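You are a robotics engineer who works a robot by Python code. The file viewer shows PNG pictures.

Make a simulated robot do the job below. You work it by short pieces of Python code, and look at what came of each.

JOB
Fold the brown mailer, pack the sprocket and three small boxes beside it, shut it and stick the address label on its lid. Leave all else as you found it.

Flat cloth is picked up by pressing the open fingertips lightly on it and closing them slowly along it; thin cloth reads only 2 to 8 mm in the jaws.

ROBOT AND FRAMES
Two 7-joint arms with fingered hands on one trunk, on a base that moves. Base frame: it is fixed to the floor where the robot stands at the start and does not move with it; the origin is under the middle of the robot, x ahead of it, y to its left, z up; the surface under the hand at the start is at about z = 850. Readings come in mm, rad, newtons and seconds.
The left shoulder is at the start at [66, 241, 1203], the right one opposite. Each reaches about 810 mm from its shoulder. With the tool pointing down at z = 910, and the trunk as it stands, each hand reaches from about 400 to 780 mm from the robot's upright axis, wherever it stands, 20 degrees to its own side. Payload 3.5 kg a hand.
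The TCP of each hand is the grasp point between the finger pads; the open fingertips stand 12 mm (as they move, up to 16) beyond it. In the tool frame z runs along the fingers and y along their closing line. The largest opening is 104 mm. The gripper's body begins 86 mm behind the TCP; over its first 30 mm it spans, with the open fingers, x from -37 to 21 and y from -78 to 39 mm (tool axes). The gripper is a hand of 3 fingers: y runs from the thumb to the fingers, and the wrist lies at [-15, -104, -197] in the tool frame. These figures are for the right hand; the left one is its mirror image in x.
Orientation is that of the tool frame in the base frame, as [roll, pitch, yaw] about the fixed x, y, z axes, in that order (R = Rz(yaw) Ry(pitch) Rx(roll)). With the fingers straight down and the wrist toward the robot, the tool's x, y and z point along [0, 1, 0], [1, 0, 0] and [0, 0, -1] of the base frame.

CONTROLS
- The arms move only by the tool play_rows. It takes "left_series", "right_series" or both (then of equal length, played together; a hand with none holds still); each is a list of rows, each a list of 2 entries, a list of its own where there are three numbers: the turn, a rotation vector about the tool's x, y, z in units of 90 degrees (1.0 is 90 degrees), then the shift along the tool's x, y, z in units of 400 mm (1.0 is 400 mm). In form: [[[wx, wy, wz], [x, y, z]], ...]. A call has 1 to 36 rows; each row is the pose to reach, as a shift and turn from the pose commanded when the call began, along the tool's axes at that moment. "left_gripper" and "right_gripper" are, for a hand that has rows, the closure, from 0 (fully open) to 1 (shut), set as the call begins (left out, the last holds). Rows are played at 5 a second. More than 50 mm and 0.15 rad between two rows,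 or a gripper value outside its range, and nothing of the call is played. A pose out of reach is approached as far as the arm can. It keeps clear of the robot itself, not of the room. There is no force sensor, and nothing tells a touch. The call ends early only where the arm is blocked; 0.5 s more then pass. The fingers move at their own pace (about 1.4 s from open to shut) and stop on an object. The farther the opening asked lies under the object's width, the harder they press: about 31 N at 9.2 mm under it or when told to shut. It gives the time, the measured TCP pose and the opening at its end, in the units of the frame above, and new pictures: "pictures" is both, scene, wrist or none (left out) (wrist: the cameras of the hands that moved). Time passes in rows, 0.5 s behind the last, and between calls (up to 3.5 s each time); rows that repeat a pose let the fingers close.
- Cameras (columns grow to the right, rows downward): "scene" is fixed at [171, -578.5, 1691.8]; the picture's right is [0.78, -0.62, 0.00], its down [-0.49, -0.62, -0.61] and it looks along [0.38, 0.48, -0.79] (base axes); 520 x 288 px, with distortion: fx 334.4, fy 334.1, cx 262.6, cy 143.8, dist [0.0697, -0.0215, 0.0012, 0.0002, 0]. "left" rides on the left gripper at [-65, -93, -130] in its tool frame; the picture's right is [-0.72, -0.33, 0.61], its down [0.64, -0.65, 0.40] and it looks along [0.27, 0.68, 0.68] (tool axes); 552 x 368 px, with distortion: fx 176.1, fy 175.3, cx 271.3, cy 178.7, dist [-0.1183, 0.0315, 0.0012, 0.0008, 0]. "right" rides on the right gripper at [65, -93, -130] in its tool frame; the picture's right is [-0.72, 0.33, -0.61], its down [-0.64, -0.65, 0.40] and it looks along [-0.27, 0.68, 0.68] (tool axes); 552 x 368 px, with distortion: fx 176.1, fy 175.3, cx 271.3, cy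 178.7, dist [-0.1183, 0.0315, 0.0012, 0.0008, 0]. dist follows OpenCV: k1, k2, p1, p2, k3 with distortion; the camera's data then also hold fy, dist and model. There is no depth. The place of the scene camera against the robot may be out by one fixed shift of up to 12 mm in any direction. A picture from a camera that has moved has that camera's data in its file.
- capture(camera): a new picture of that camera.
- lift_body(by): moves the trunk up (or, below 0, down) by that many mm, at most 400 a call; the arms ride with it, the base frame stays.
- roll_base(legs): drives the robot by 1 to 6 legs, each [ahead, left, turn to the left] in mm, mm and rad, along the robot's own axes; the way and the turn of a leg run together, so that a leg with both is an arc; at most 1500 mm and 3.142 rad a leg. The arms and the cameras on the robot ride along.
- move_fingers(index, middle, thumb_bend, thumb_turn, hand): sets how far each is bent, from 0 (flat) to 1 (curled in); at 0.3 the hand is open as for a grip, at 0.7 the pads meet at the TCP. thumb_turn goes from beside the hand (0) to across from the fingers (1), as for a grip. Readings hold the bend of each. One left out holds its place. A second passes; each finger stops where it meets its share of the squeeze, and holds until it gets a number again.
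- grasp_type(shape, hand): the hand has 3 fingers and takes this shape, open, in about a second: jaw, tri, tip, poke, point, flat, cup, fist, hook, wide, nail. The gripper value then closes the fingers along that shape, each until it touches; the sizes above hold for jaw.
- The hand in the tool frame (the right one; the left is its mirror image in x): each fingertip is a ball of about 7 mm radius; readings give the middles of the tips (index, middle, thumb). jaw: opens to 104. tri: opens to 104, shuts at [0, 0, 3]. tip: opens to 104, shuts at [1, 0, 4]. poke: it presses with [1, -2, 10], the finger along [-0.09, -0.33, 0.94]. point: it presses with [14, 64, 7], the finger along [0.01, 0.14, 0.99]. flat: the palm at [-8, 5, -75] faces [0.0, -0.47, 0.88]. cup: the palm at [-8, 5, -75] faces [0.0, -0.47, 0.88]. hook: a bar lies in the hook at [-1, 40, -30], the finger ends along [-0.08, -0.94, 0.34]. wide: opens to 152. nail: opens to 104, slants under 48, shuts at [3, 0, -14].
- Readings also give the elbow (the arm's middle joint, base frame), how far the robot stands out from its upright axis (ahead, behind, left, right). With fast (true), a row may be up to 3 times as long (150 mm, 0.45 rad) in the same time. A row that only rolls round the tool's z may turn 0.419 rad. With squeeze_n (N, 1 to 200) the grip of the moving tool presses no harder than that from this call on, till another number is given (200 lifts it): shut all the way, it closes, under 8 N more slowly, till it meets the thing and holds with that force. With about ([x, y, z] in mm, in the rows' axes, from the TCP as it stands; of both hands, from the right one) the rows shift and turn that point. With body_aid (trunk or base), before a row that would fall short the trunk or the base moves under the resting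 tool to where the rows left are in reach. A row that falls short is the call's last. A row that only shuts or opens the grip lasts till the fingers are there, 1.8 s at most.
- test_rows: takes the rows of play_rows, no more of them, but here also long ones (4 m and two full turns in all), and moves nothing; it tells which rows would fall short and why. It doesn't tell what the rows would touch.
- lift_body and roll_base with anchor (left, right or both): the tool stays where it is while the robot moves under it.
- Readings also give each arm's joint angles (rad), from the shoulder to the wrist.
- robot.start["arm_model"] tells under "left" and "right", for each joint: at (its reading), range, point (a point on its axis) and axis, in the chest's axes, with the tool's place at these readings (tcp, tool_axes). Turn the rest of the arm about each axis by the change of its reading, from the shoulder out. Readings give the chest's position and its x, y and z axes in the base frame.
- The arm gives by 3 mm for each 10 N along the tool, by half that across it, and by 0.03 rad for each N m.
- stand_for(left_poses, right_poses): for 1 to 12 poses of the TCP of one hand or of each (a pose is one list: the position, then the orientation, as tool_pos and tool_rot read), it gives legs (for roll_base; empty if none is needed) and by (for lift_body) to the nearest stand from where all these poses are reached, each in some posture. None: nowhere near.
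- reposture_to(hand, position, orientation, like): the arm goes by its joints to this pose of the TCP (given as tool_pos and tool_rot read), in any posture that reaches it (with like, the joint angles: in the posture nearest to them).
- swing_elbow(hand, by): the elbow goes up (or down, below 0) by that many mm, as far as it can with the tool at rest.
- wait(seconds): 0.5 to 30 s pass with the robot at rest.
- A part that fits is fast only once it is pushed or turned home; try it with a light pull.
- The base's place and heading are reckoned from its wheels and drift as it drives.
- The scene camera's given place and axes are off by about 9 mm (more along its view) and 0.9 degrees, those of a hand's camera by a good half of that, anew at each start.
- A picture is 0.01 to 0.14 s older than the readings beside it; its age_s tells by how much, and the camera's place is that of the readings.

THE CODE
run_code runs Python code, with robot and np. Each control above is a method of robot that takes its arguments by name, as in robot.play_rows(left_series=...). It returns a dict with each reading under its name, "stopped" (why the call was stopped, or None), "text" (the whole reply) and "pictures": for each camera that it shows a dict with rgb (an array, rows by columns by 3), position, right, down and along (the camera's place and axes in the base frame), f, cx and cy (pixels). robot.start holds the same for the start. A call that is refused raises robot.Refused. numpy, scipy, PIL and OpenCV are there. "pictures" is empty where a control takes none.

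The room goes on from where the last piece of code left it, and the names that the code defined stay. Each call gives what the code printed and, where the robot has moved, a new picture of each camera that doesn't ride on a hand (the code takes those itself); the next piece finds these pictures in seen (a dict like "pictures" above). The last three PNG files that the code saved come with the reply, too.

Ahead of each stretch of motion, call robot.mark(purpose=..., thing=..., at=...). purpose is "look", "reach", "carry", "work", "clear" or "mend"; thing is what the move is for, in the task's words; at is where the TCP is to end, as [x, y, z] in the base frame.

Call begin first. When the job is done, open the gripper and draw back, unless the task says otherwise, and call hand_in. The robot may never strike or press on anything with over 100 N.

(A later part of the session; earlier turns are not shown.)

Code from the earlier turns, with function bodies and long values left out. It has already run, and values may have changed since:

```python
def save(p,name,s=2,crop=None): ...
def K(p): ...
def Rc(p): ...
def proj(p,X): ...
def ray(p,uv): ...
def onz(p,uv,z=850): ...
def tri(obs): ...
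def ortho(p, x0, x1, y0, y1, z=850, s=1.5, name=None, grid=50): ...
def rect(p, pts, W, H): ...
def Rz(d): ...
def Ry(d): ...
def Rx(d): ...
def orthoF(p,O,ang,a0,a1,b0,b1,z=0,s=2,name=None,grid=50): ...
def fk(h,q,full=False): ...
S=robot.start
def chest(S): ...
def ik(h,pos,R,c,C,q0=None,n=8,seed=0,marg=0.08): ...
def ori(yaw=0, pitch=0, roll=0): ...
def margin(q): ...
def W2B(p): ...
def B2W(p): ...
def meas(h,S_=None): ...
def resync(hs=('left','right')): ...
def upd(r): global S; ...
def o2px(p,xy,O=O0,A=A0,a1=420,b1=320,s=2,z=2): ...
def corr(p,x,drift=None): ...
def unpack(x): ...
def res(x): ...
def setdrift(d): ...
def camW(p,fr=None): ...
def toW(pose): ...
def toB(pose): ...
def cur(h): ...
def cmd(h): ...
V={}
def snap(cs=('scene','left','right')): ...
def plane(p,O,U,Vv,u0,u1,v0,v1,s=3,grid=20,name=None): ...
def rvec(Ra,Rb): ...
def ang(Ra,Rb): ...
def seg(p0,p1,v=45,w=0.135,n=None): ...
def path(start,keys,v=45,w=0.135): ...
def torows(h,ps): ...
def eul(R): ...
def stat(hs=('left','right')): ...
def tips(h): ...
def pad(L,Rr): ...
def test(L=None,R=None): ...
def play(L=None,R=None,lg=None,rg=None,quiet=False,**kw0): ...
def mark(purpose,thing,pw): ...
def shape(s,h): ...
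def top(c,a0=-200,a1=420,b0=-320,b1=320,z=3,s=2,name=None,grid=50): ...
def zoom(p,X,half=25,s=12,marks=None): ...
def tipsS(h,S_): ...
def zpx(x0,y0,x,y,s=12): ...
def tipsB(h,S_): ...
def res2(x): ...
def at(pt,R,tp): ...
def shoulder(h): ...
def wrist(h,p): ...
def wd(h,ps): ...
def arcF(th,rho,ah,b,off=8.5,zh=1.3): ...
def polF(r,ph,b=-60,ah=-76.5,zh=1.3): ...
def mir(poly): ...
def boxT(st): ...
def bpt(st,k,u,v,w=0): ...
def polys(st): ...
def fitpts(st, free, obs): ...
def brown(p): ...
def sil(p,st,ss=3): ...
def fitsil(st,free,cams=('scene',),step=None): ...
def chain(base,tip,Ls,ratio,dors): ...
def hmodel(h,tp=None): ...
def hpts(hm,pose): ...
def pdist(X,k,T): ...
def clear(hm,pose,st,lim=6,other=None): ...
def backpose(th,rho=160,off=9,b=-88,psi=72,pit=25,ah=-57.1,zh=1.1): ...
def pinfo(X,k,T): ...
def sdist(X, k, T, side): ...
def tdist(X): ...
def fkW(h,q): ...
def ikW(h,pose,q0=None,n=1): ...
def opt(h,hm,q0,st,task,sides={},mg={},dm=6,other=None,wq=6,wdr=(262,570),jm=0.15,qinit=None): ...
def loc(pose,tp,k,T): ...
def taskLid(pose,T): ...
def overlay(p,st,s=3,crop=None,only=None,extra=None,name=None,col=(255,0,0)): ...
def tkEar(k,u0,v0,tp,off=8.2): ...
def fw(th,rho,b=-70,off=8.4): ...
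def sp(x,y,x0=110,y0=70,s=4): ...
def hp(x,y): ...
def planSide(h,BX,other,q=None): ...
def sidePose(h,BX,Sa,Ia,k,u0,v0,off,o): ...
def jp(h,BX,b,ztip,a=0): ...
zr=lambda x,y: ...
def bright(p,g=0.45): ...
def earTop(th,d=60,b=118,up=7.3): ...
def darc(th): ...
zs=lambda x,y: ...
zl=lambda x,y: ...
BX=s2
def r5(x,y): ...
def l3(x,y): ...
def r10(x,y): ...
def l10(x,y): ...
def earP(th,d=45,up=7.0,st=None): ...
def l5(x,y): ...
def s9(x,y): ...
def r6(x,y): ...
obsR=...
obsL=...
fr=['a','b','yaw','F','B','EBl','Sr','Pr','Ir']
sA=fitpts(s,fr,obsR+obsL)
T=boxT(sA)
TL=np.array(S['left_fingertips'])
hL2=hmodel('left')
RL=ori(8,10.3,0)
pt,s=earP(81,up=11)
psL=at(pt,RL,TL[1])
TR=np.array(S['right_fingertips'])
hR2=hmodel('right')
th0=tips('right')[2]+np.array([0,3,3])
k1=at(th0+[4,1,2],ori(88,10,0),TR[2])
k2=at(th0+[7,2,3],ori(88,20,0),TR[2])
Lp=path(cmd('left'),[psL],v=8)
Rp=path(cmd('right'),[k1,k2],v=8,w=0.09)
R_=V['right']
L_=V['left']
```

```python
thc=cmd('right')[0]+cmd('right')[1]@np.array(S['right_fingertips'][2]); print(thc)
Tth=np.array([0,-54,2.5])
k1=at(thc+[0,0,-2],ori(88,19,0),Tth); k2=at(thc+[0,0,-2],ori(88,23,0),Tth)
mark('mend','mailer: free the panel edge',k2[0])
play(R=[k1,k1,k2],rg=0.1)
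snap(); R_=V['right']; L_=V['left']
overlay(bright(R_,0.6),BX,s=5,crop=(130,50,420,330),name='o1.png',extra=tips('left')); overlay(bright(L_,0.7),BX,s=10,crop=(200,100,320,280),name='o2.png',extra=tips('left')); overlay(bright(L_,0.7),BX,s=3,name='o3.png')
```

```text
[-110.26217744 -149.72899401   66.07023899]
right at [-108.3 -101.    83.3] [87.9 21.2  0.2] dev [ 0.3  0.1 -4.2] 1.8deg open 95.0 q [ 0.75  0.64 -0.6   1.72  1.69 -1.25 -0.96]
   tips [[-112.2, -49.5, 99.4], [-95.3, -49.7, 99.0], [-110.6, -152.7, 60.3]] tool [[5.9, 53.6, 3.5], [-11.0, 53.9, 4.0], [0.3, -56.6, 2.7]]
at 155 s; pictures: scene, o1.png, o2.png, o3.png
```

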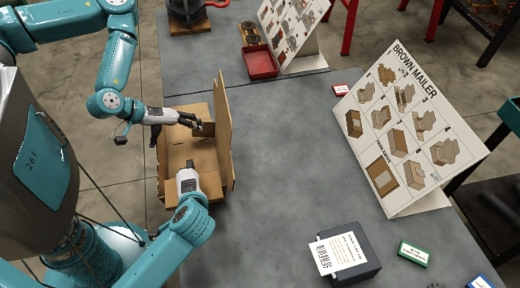

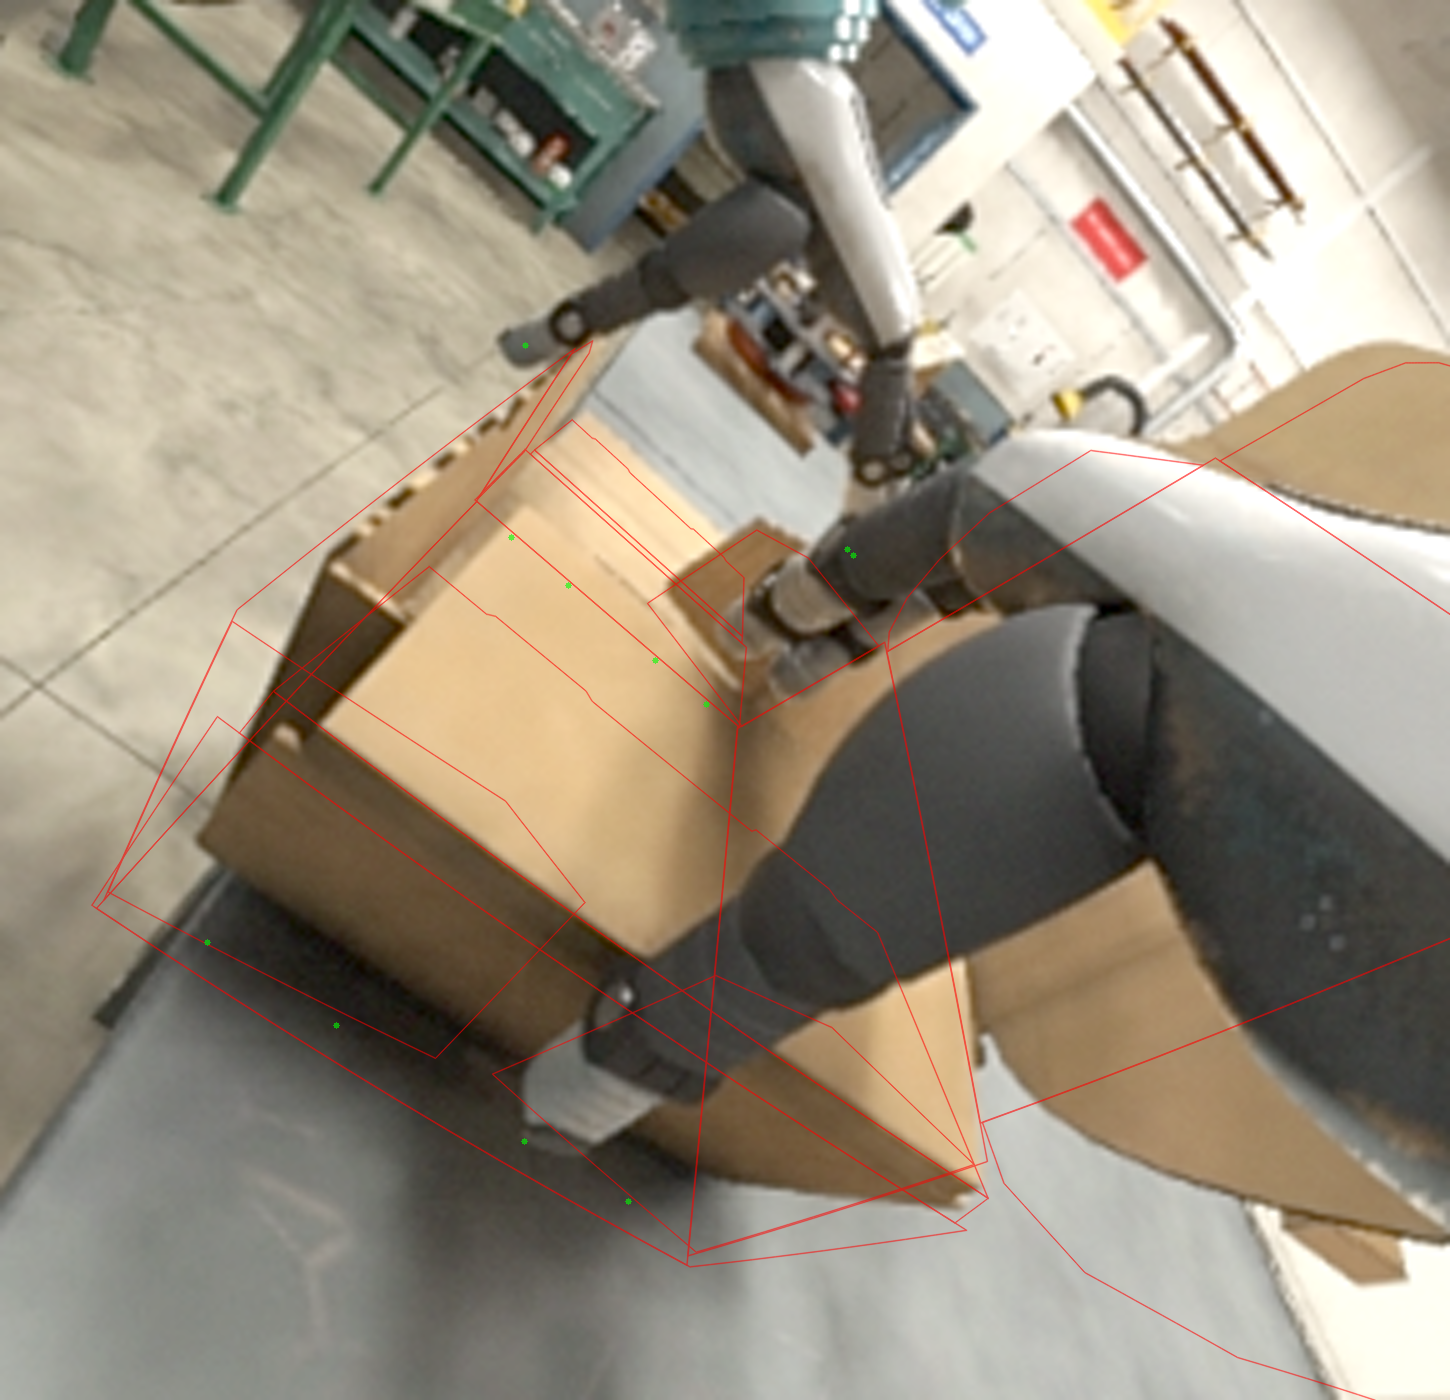

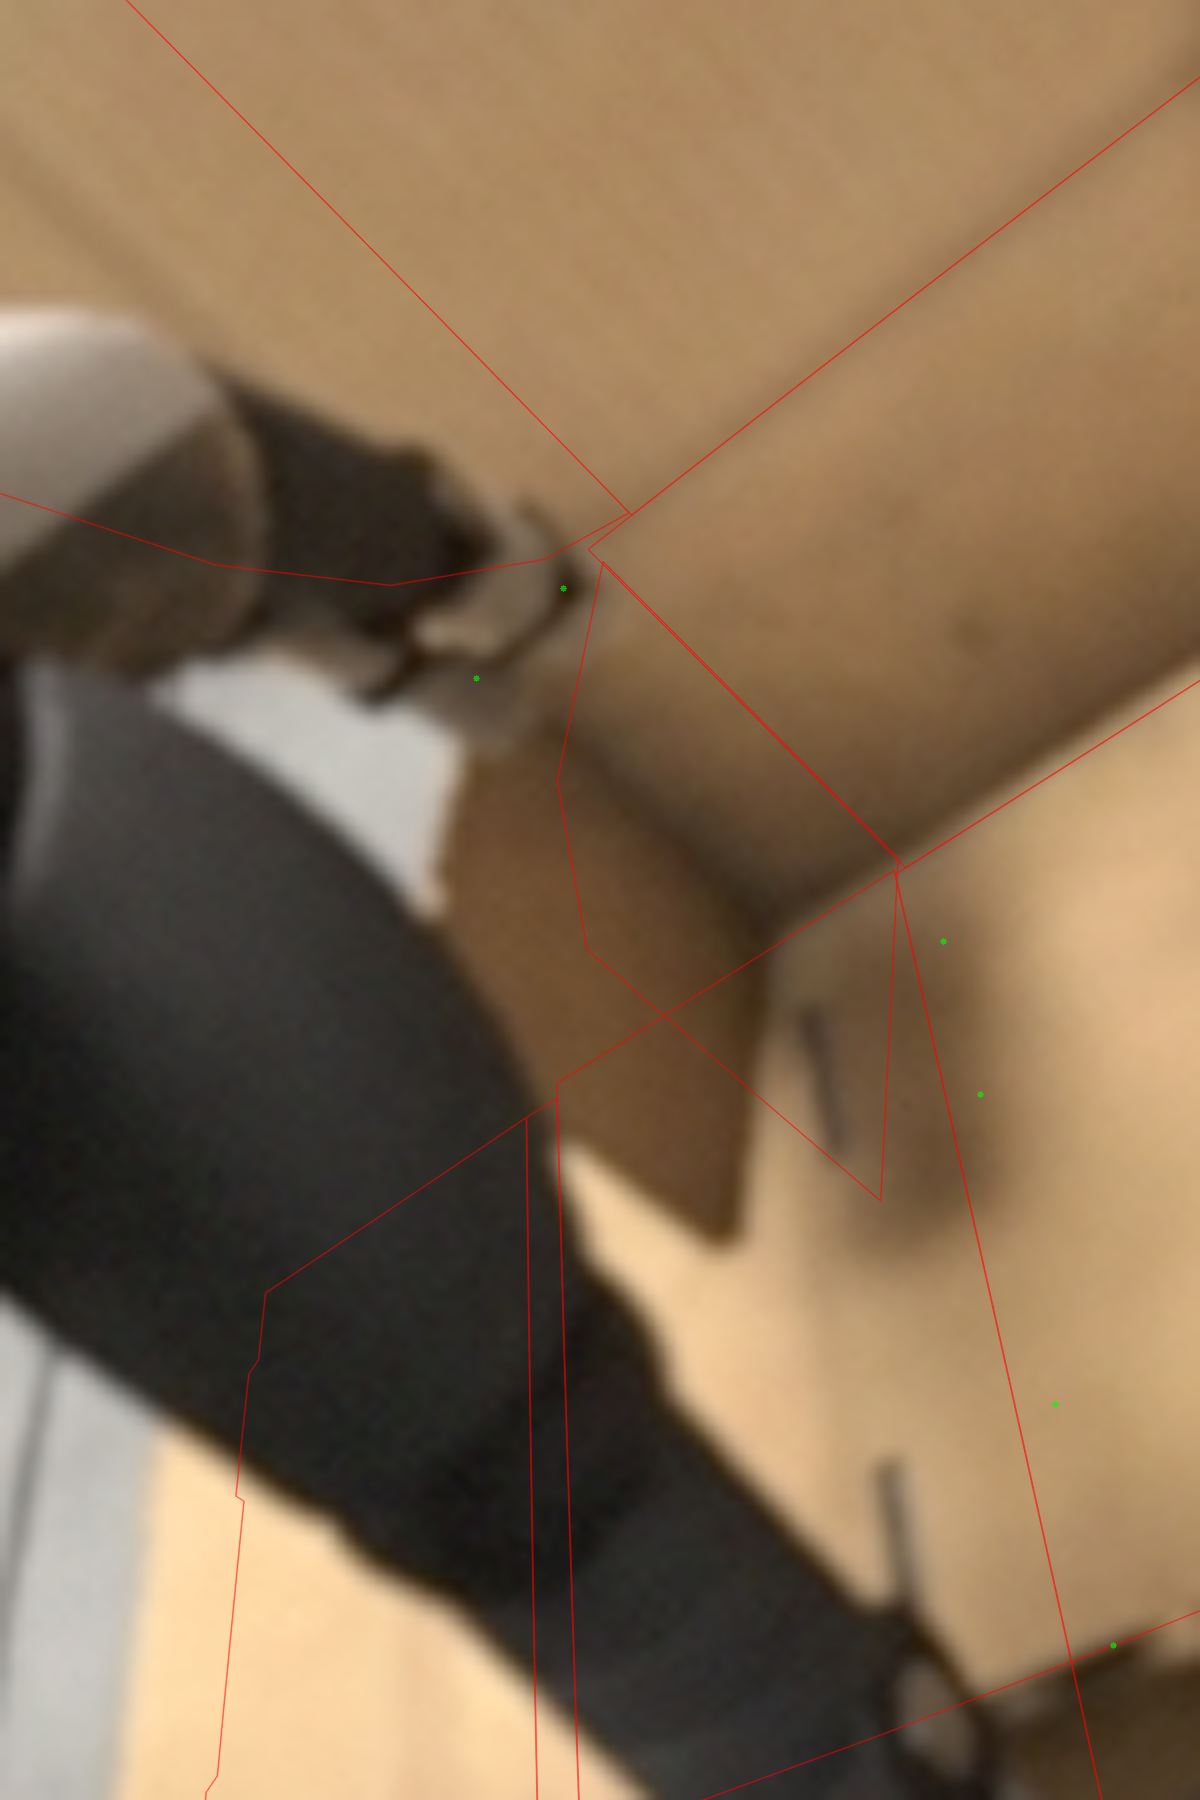

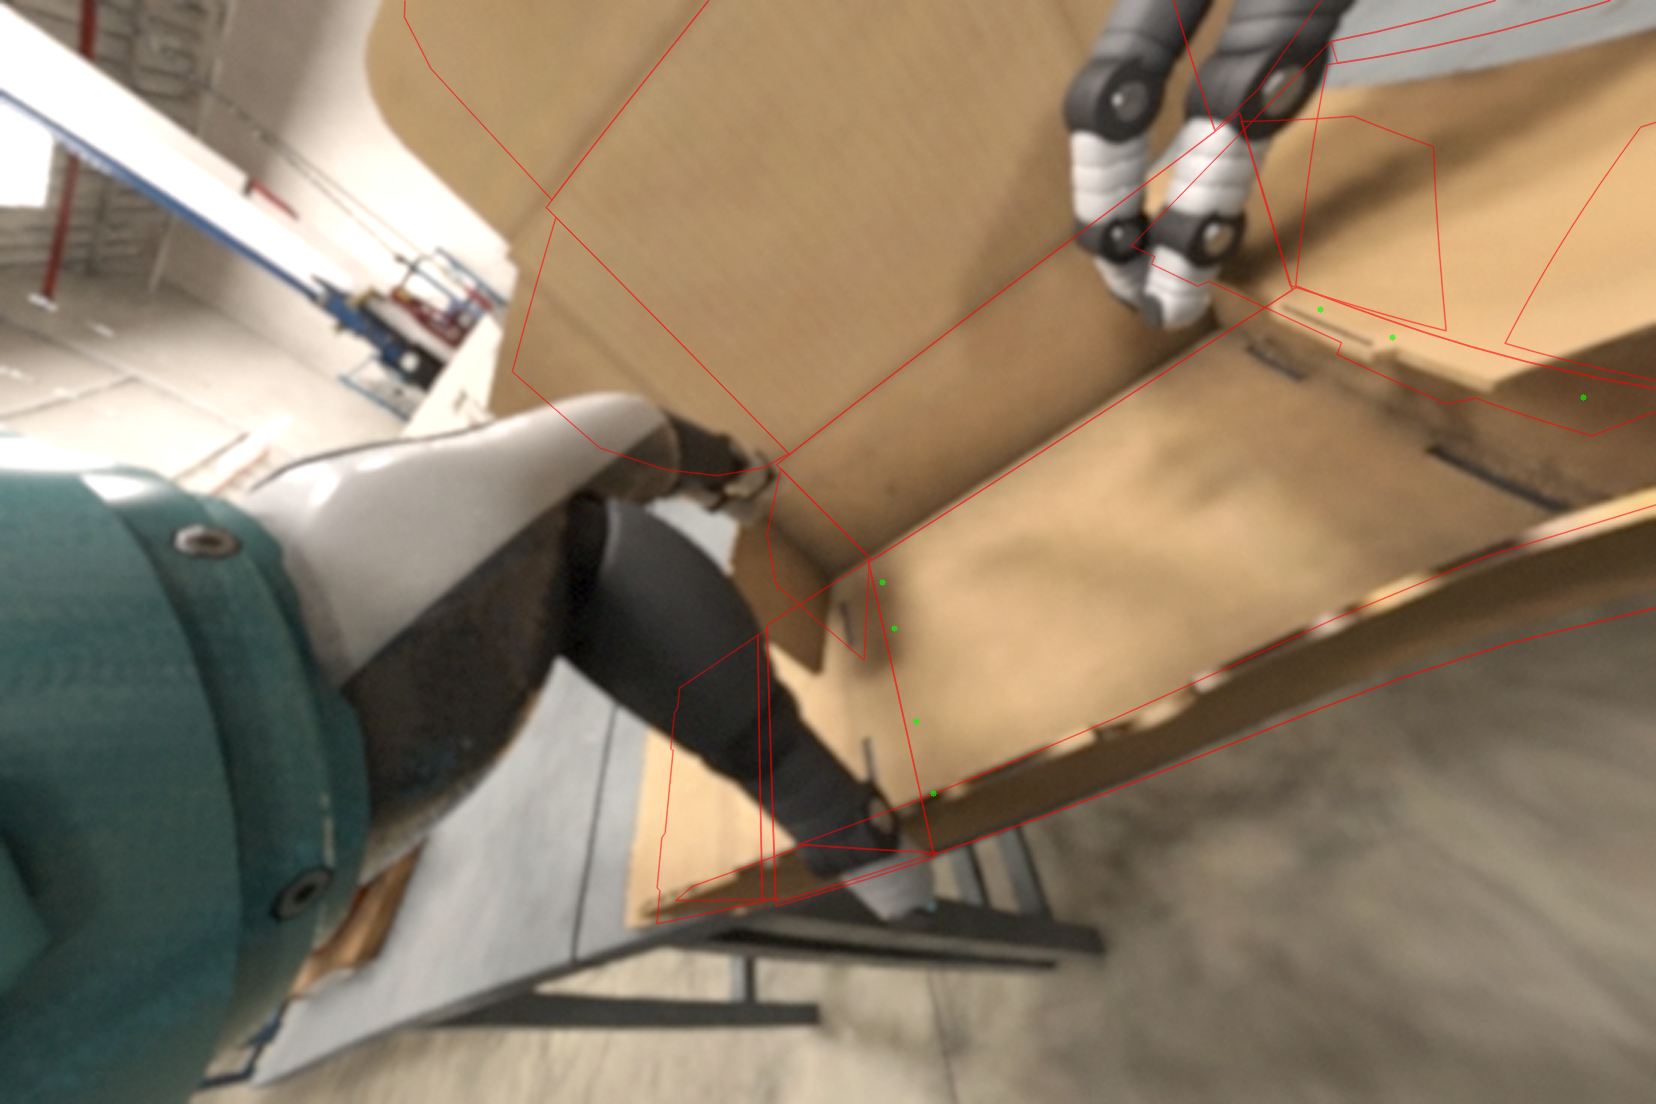

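```python
def r5(x,y): return sp(x,y,130,50,5)
def l10(x,y): return sp(x,y,200,100,10)
obsR=[(R_,'base',-77.5,-119,r5(197,840)),(R_,'base',77.5,-119,r5(700,1178)),(R_,'Sr',-77.5,-197,r5(277,733)),(R_,'Sr',77.5,-197,r5(955,1205)),(R_,'Ir',-74,-205,r5(320,725)),(R_,'Ir',74,-205,r5(982,1187)),(R_,'F',-154.6,-115.8,r5(328,560)),(R_,'Ir',-70.5,-280.3,r5(525,505)),
      (R_,'EBl',79,187,r5(668,585)),(R_,'B',155,-115.8,r5(980,1063))]
obsL=[(L_,'EBl',79,187,l10(730,1252)),(L_,'Ir',-70.5,-280.3,l3(1493,385)),(L_,'Il',-70.5,280.3,l3(625,926)),(L_,'EFl',-138,187,l3(643,917)),(L_,'L',302,107,l3(517,268)),(L_,'base',55,111.7,l10(812,1010)),(L_,'base',25,111.7,l10(842,1152)),(L_,'base',-25,111.7,l10(888,1462)),(L_,'base',55,-111.7,l3(1248,347)),(L_,'base',25,-111.7,l3(1305,378)),(L_,'base',-25,-111.7,l3(1428,449))]
s=dict(BX); s['b']=5
sR=fitpts(s,fr,obsR); sL=fitpts(s,['a','b','yaw','F','B','EBl','Sr'],obsL)
sA=fitpts(s,fr,obsR+obsL)
overlay(bright(R_,0.6),sA,s=5,crop=(130,50,420,330),name='o1.png',extra=tips('left')); overlay(bright(L_,0.7),sA,s=10,crop=(200,100,320,280),name='o2.png',extra=tips('left')); overlay(bright(L_,0.7),sA,s=3,name='o3.png')
T=boxT(sA)
for i in range(3): print([np.round(loc(cur('right'),S['right_fingertips'][i],k,T),1) for k in ('base','Ir','Sr')])
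print(np.round([ (bpt(sA,k,0,v)-T['base'][1])@T['base'][0] for k,v in (('Sr',-197),('Ir',-205),('Ir',-280))],1))
print(clear(hmodel('right'),cur('right'),sA,lim=8), clear(hmodel('left'),cur('left'),sA,lim=8))
```

```text
{'a': -96.6, 'b': 11.2, 'yaw': -1.6, 'F': 79.7, 'B': 82.4, 'EBl': 73.8, 'Sr': 65.4, 'Pr': 15.5, 'Ir': 90.1} res [-0.6  0.2  3.5  0.1 -0.3  0.   0.5 -0.3 -0.5 -0.7 -0.3  0.3  0.2 -0.4  0.1  0.1 -0.2 -0.3  0.1 -0.1]
{'a': -97.2, 'b': 11.4, 'yaw': -1.0, 'F': 78.4, 'B': 80.5, 'EBl': 83.2, 'Sr': 63.5} res [ 0.   0.1  1.3  2.   0.9  0.6 -3.1  0.1 -0.9 -4.5 -0.  -0.1 -0.4  0.3  0.4 -1.  -1.1 -0.3 -2.1 -0.7 -1.1 -2.1]
{'a': -98.0, 'b': 11.6, 'yaw': -1.1, 'F': 79.7, 'B': 80.4, 'EBl': 83.3, 'Sr': 65.1, 'Pr': 24.2, 'Ir': 84.8} res [-1.1  0.1  3.3 -0.8 -1.   0.4  0.2 -1.  -0.3 -1.4 -0.8 -1.6 -0.5 -0.6 -2.6  1.8 -1.3 -0.3  0.8  0.2  0.   0.4 -0.3 -1.7  0.8  0.6 -3.4 -0.9 -0.9 -4.6  0.
  0.2 -0.4  0.6  0.3 -0.6 -0.4  0.  -1.4 -0.2 -0.1 -1.2]
[array([-13. , -61.4,  98.3]), array([ -13. , -296.4,   -9.3]), array([ -13. , -183.3,   92.7])]
[array([  3.9, -61.3,  97.9]), array([   3.9, -296.5,   -8.9]), array([   3.9, -182.9,   92.7])]
[array([  -9.4, -164.5,   59.2]), array([  -9.4, -189.8,   19. ]), array([  -9.4, -191.3,  -17.3])]
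[[   0.  -151.3   71.7]
 [  -0.  -151.4   79.7]
 [  -0.   -76.8   87.4]]
{'thb-Sr': 4, 'thb-Pr': 4, 'thb-Ir': 4} {'thb-F': 1, 'thbTip-F': 4}
at 155 s; pictures: o1.png, o2.png, o3.png
```

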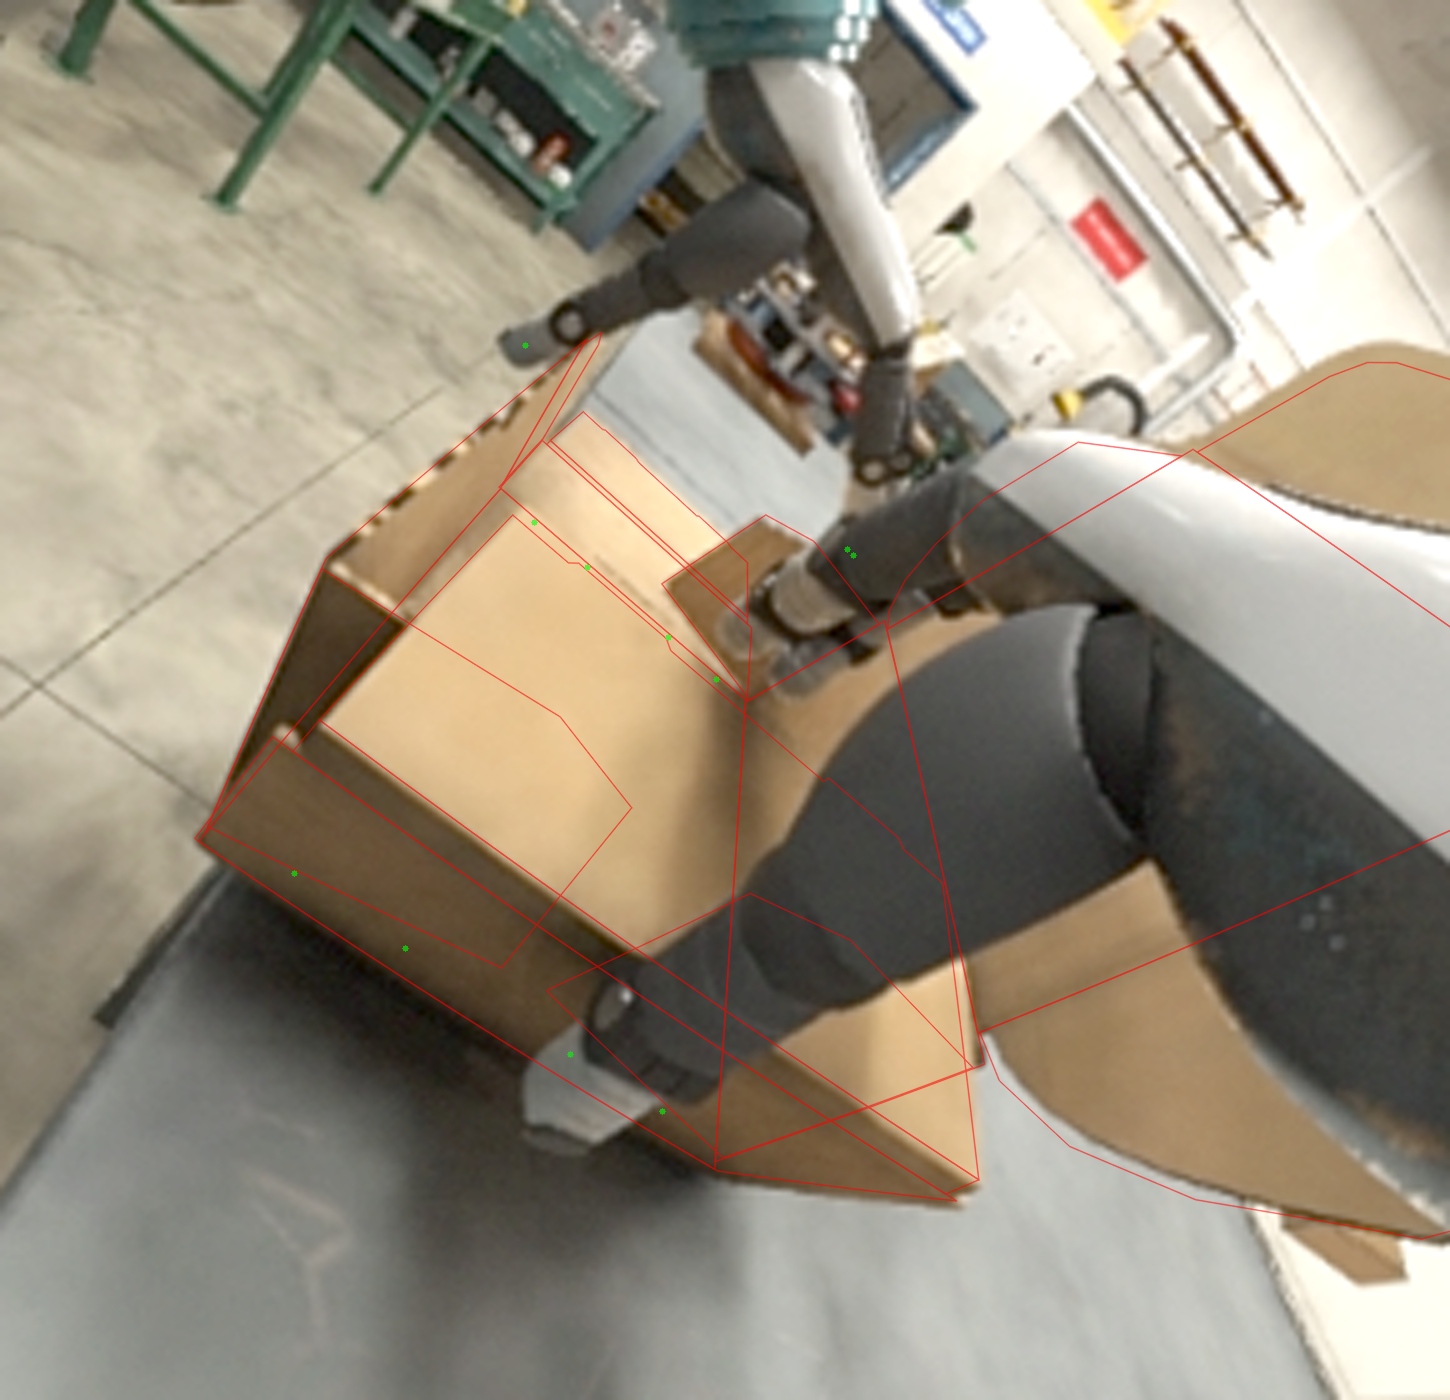

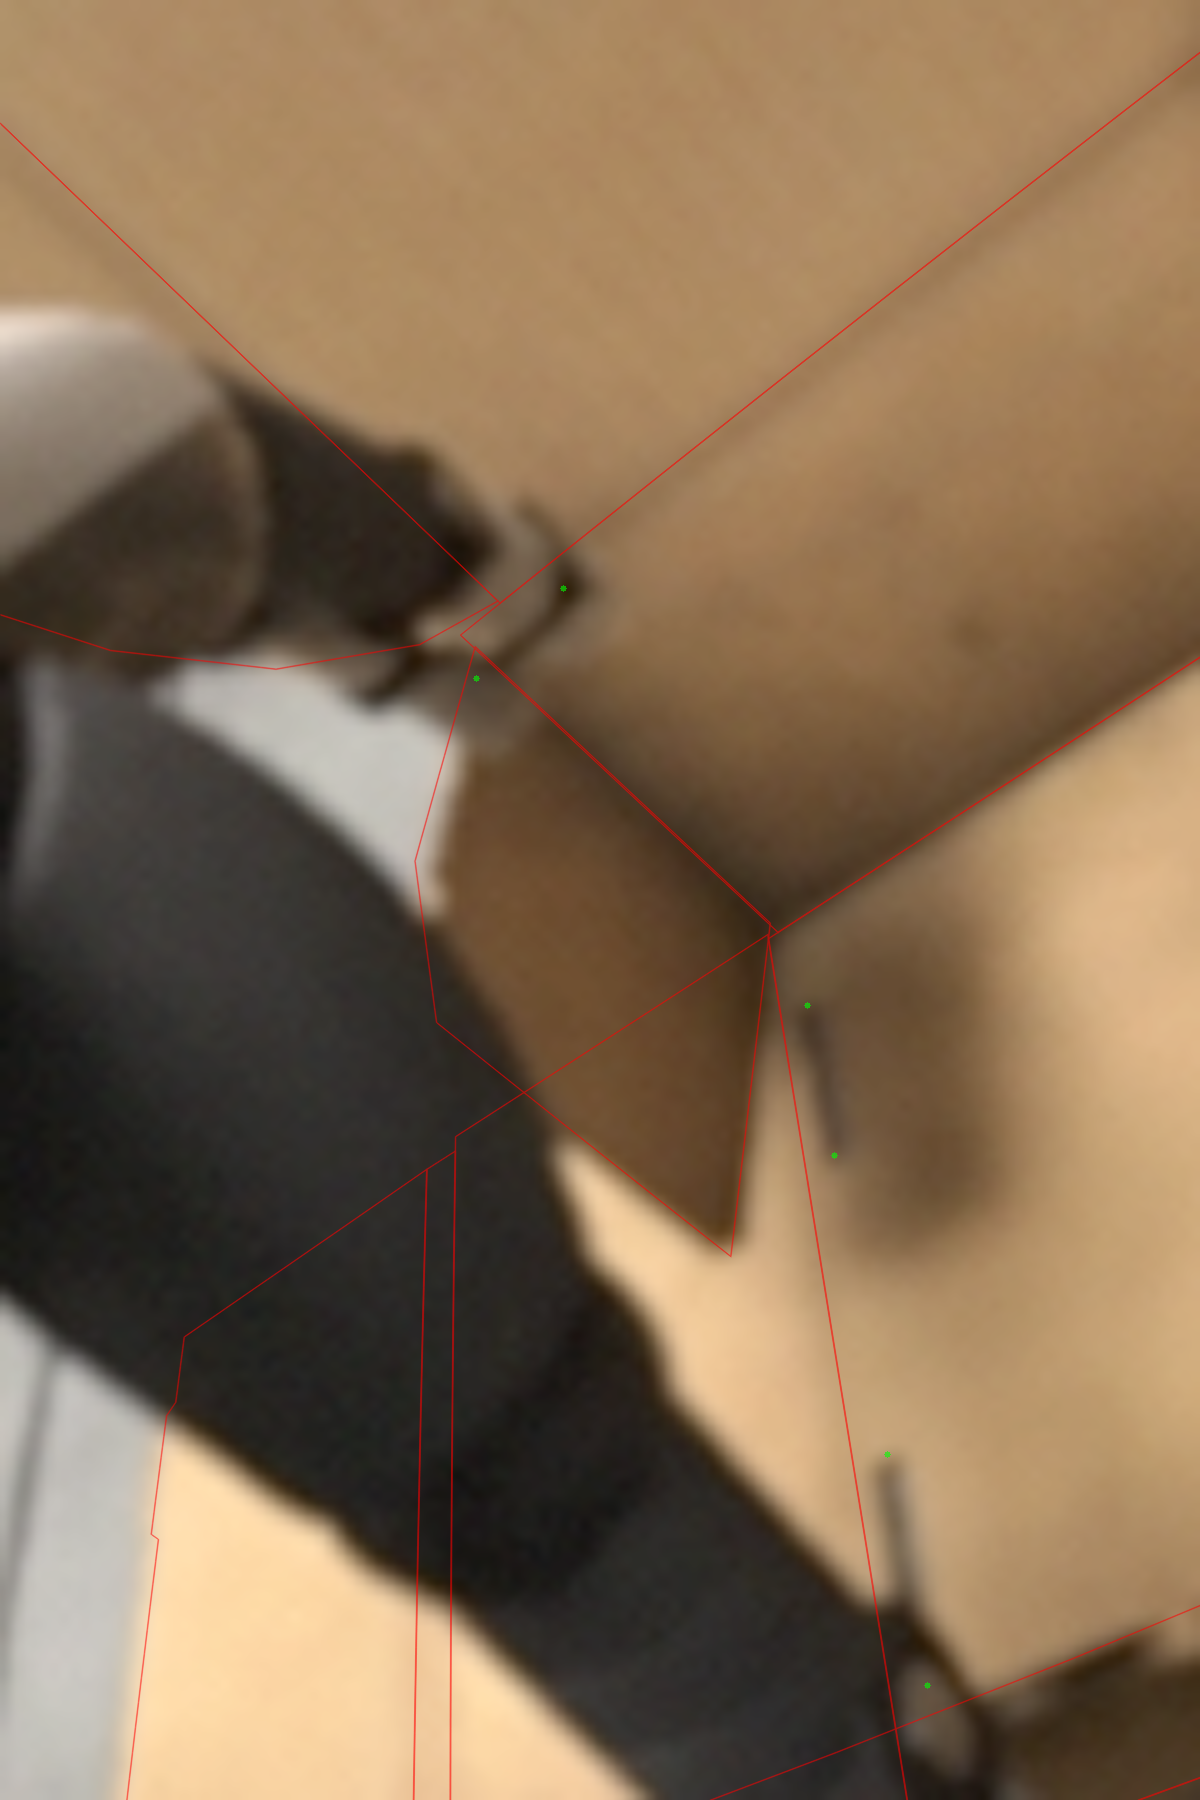

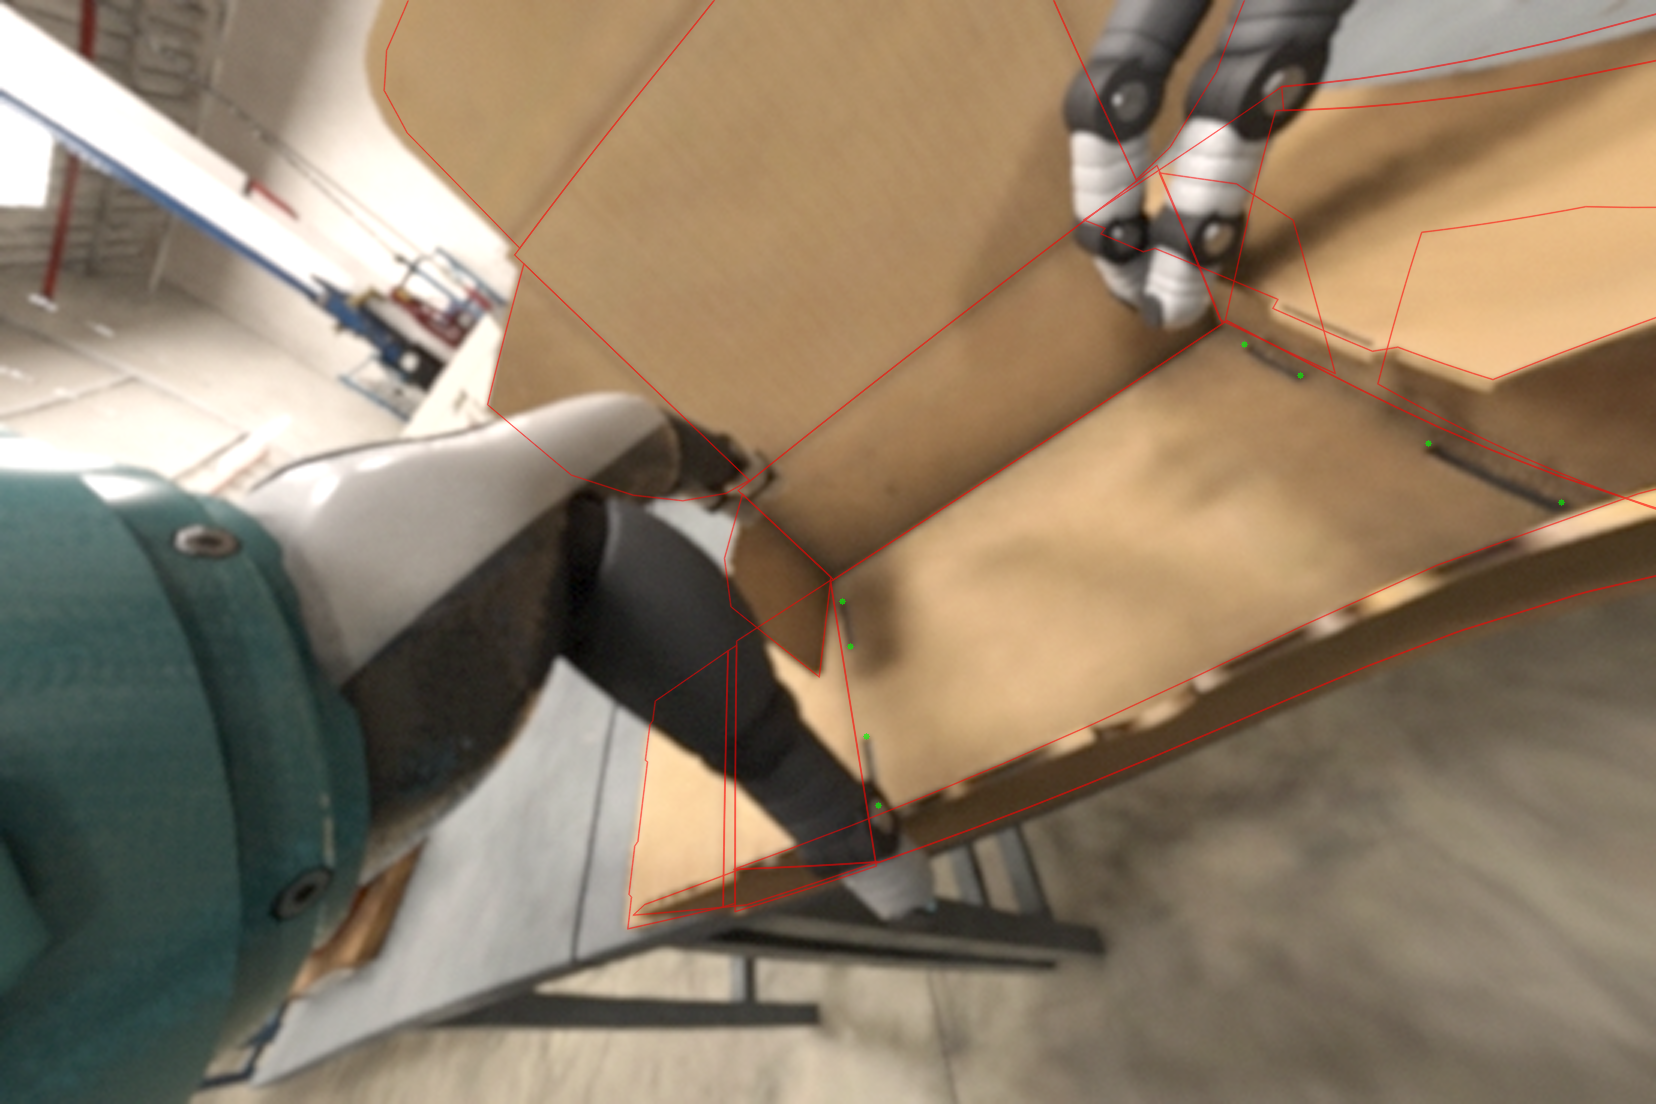

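```python
BX.update({k:sA[k] for k in fr}); BX['a']=-97.5
TL=np.array(S['left_fingertips']); RL=ori(8.5,10.3,0)
dv=np.array([3.5,0.7,3.5])
pt,s=earP(80.4,d=47,up=11); psL=at(pt-dv,RL,TL[1]); print(np.round(pt,1),np.round(psL[0],1))
mark('mend','mailer: hold front and back walls upright',psL[0])
play(L=path(cmd('left'),[(psL[0]+[0,-6,3],RL),psL],v=10))
snap(); R_=V['right']; L_=V['left']
overlay(bright(L_,0.7),BX,s=10,crop=(200,100,320,280),name='o2.png',extra=tips('left')); overlay(V['scene'],BX,s=12,crop=(150,90,240,170),name='o3.png',extra=tips('left'))
```

```text
[-52.8 131.7  90.5] [-129.6  108.7   74.6]
left at [-126.   110.3   75.6] [ 8.5 10.7 -0.6] dev [3.6 1.7 1. ] 0.8deg open 132.9 q [ 1.73  0.48 -2.02  2.31  0.56 -1.65  2.13]
   tips [[-56.3, 113.5, 92.7], [-52.8, 132.8, 88.5], [-200.3, 103.1, 67.8]] tool [[-7.3, 71.3, -3.8], [11.3, 76.8, 1.3], [3.9, -74.7, -6.3]]
at 156 s; pictures: scene, o2.png, o3.png
```

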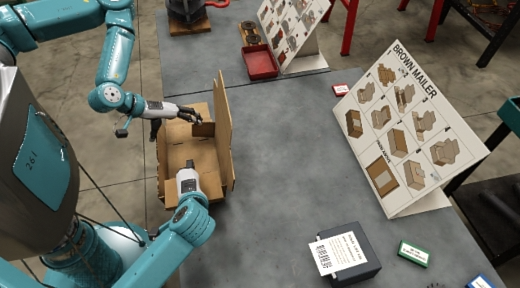

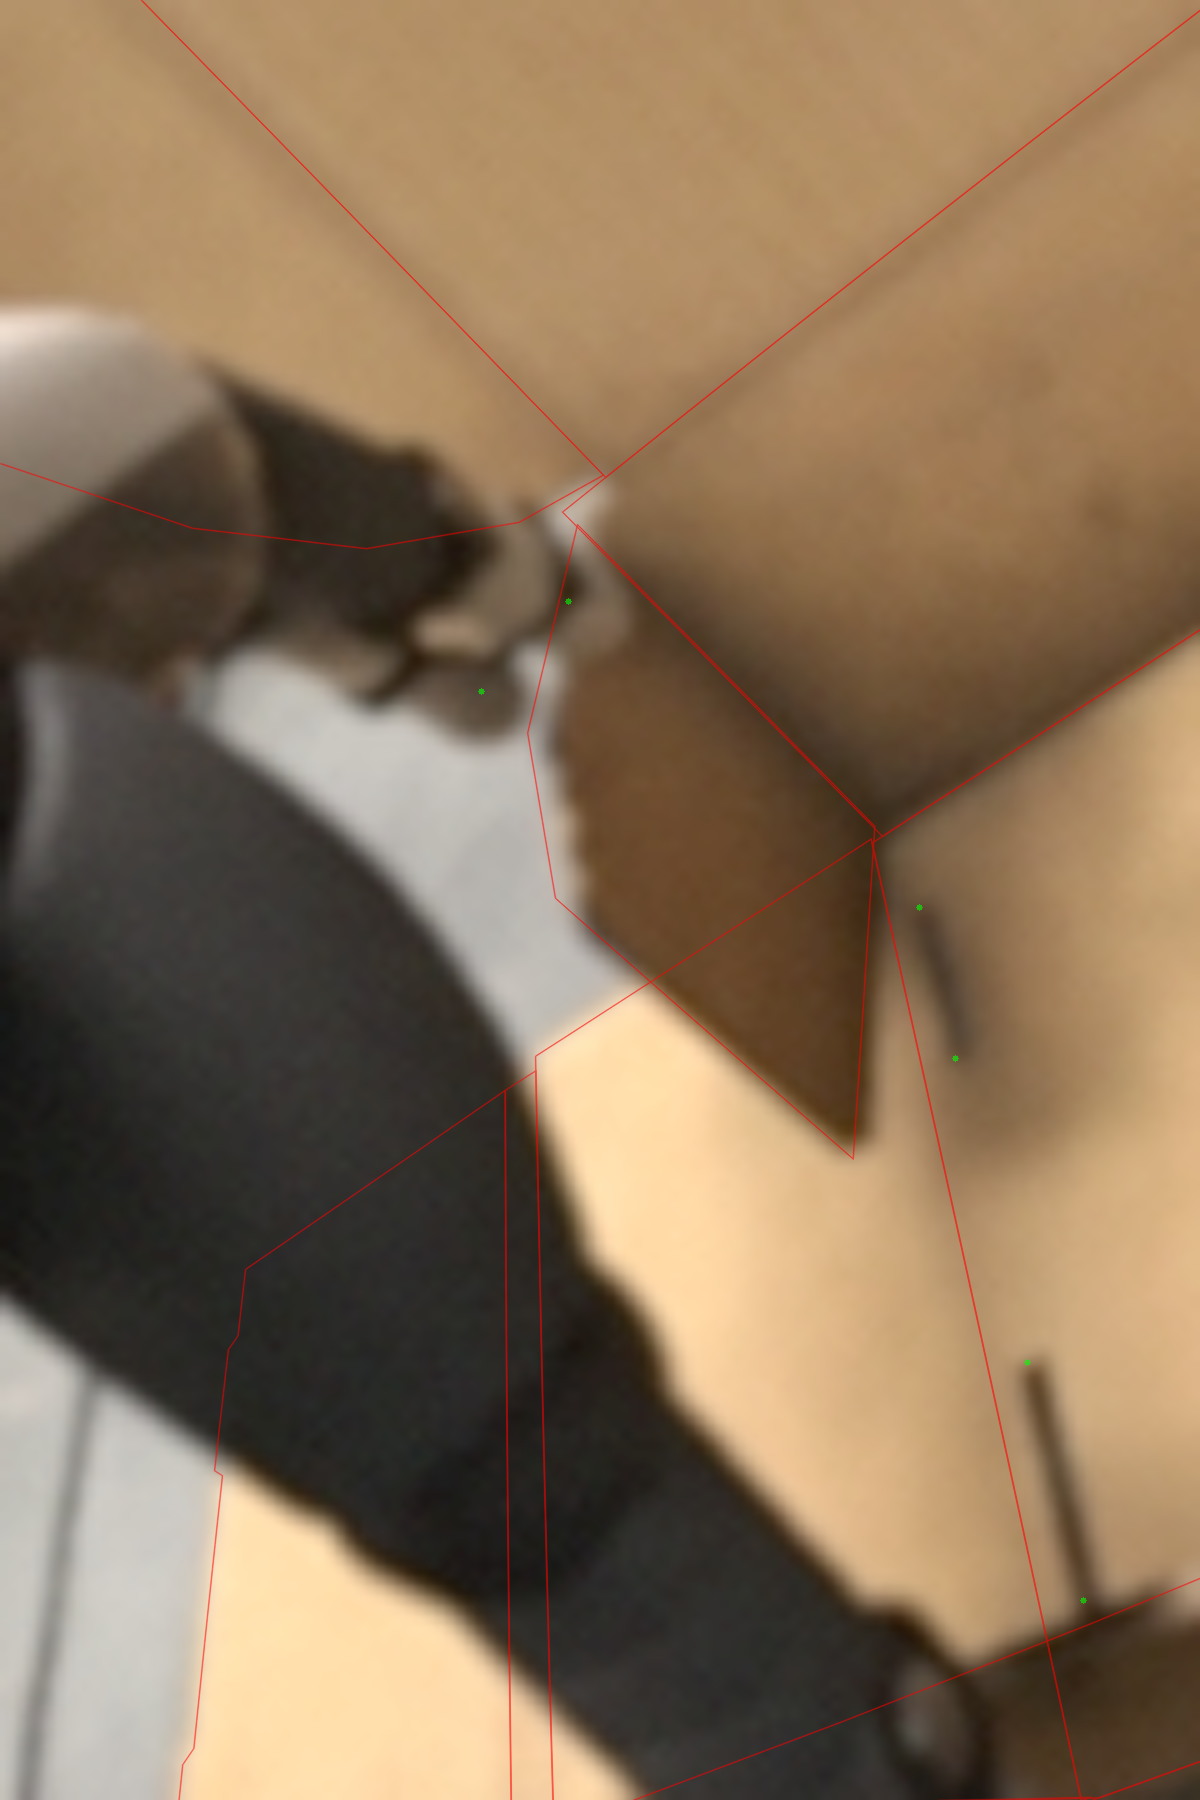

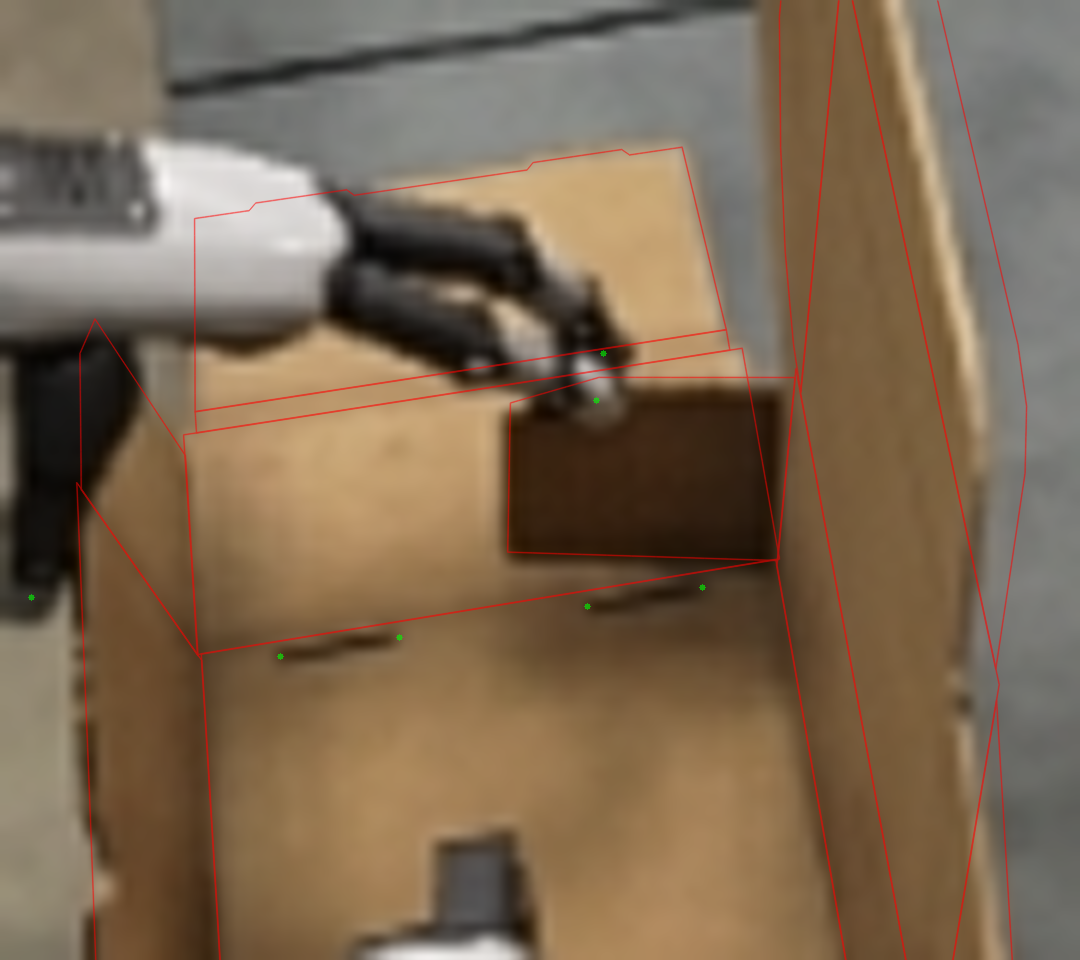

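```python
def earQ(th,E,up,d=47):
    s=dict(BX); s['EBl']=E; return earP(th,d=d,up=up,st=s)[0]
off=np.array([-2.5,-2.8,0])
keys=[at(earQ(th,E,up)+off,RL,TL[1]) for th,E,up in ((80.4,83.3,3.5),(84,85,2),(87.5,87,1.5),(90.5,88,1.0))]
mark('mend','mailer: hold front and back walls upright',keys[-1][0])
play(L=keys,quiet=True)
upd(robot.move_fingers(thumb_bend=0.33,hand='left')); stat(); print(S['left_bend'])
snap(); R_=V['right']; L_=V['left']
s=dict(BX); s.update(B=90,F=87,EBl=88)
overlay(bright(L_,0.7),s,s=3,name='o1.png',extra=tips('left')); overlay(bright(R_,0.6),s,s=5,crop=(130,50,420,330),name='o2.png',extra=tips('left'))
```

```text
left at [-139.3  103.7   66.5] [ 8.6 11.1 -0.6] dev [2.8 0.7 5.6] 1.0deg open 112.6 q [ 1.7   0.44 -2.05  2.32  0.53 -1.69  2.19]
   tips [[-69.8, 107.0, 84.0], [-66.3, 125.9, 80.1], [-191.7, 102.3, 53.5]] tool [[-7.3, 71.3, -3.8], [10.9, 76.7, 1.1], [6.6, -53.5, 2.7]]
right at [-108.6 -101.3   83.3] [87.9 21.1  0.2] dev [ 0.  -0.3 -4.2] 2.0deg open 93.1 q [ 0.75  0.64 -0.6   1.72  1.69 -1.25 -0.96]
   tips [[-112.5, -49.9, 99.3], [-95.6, -50.0, 98.9], [-110.4, -151.7, 60.8]] tool [[5.9, 53.6, 3.5], [-11.0, 53.9, 4.0], [-0.1, -55.1, 2.9]]
[0.2, 0.2, 0.33, 1.0]
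at 159 s; pictures: scene, o1.png, o2.png
```

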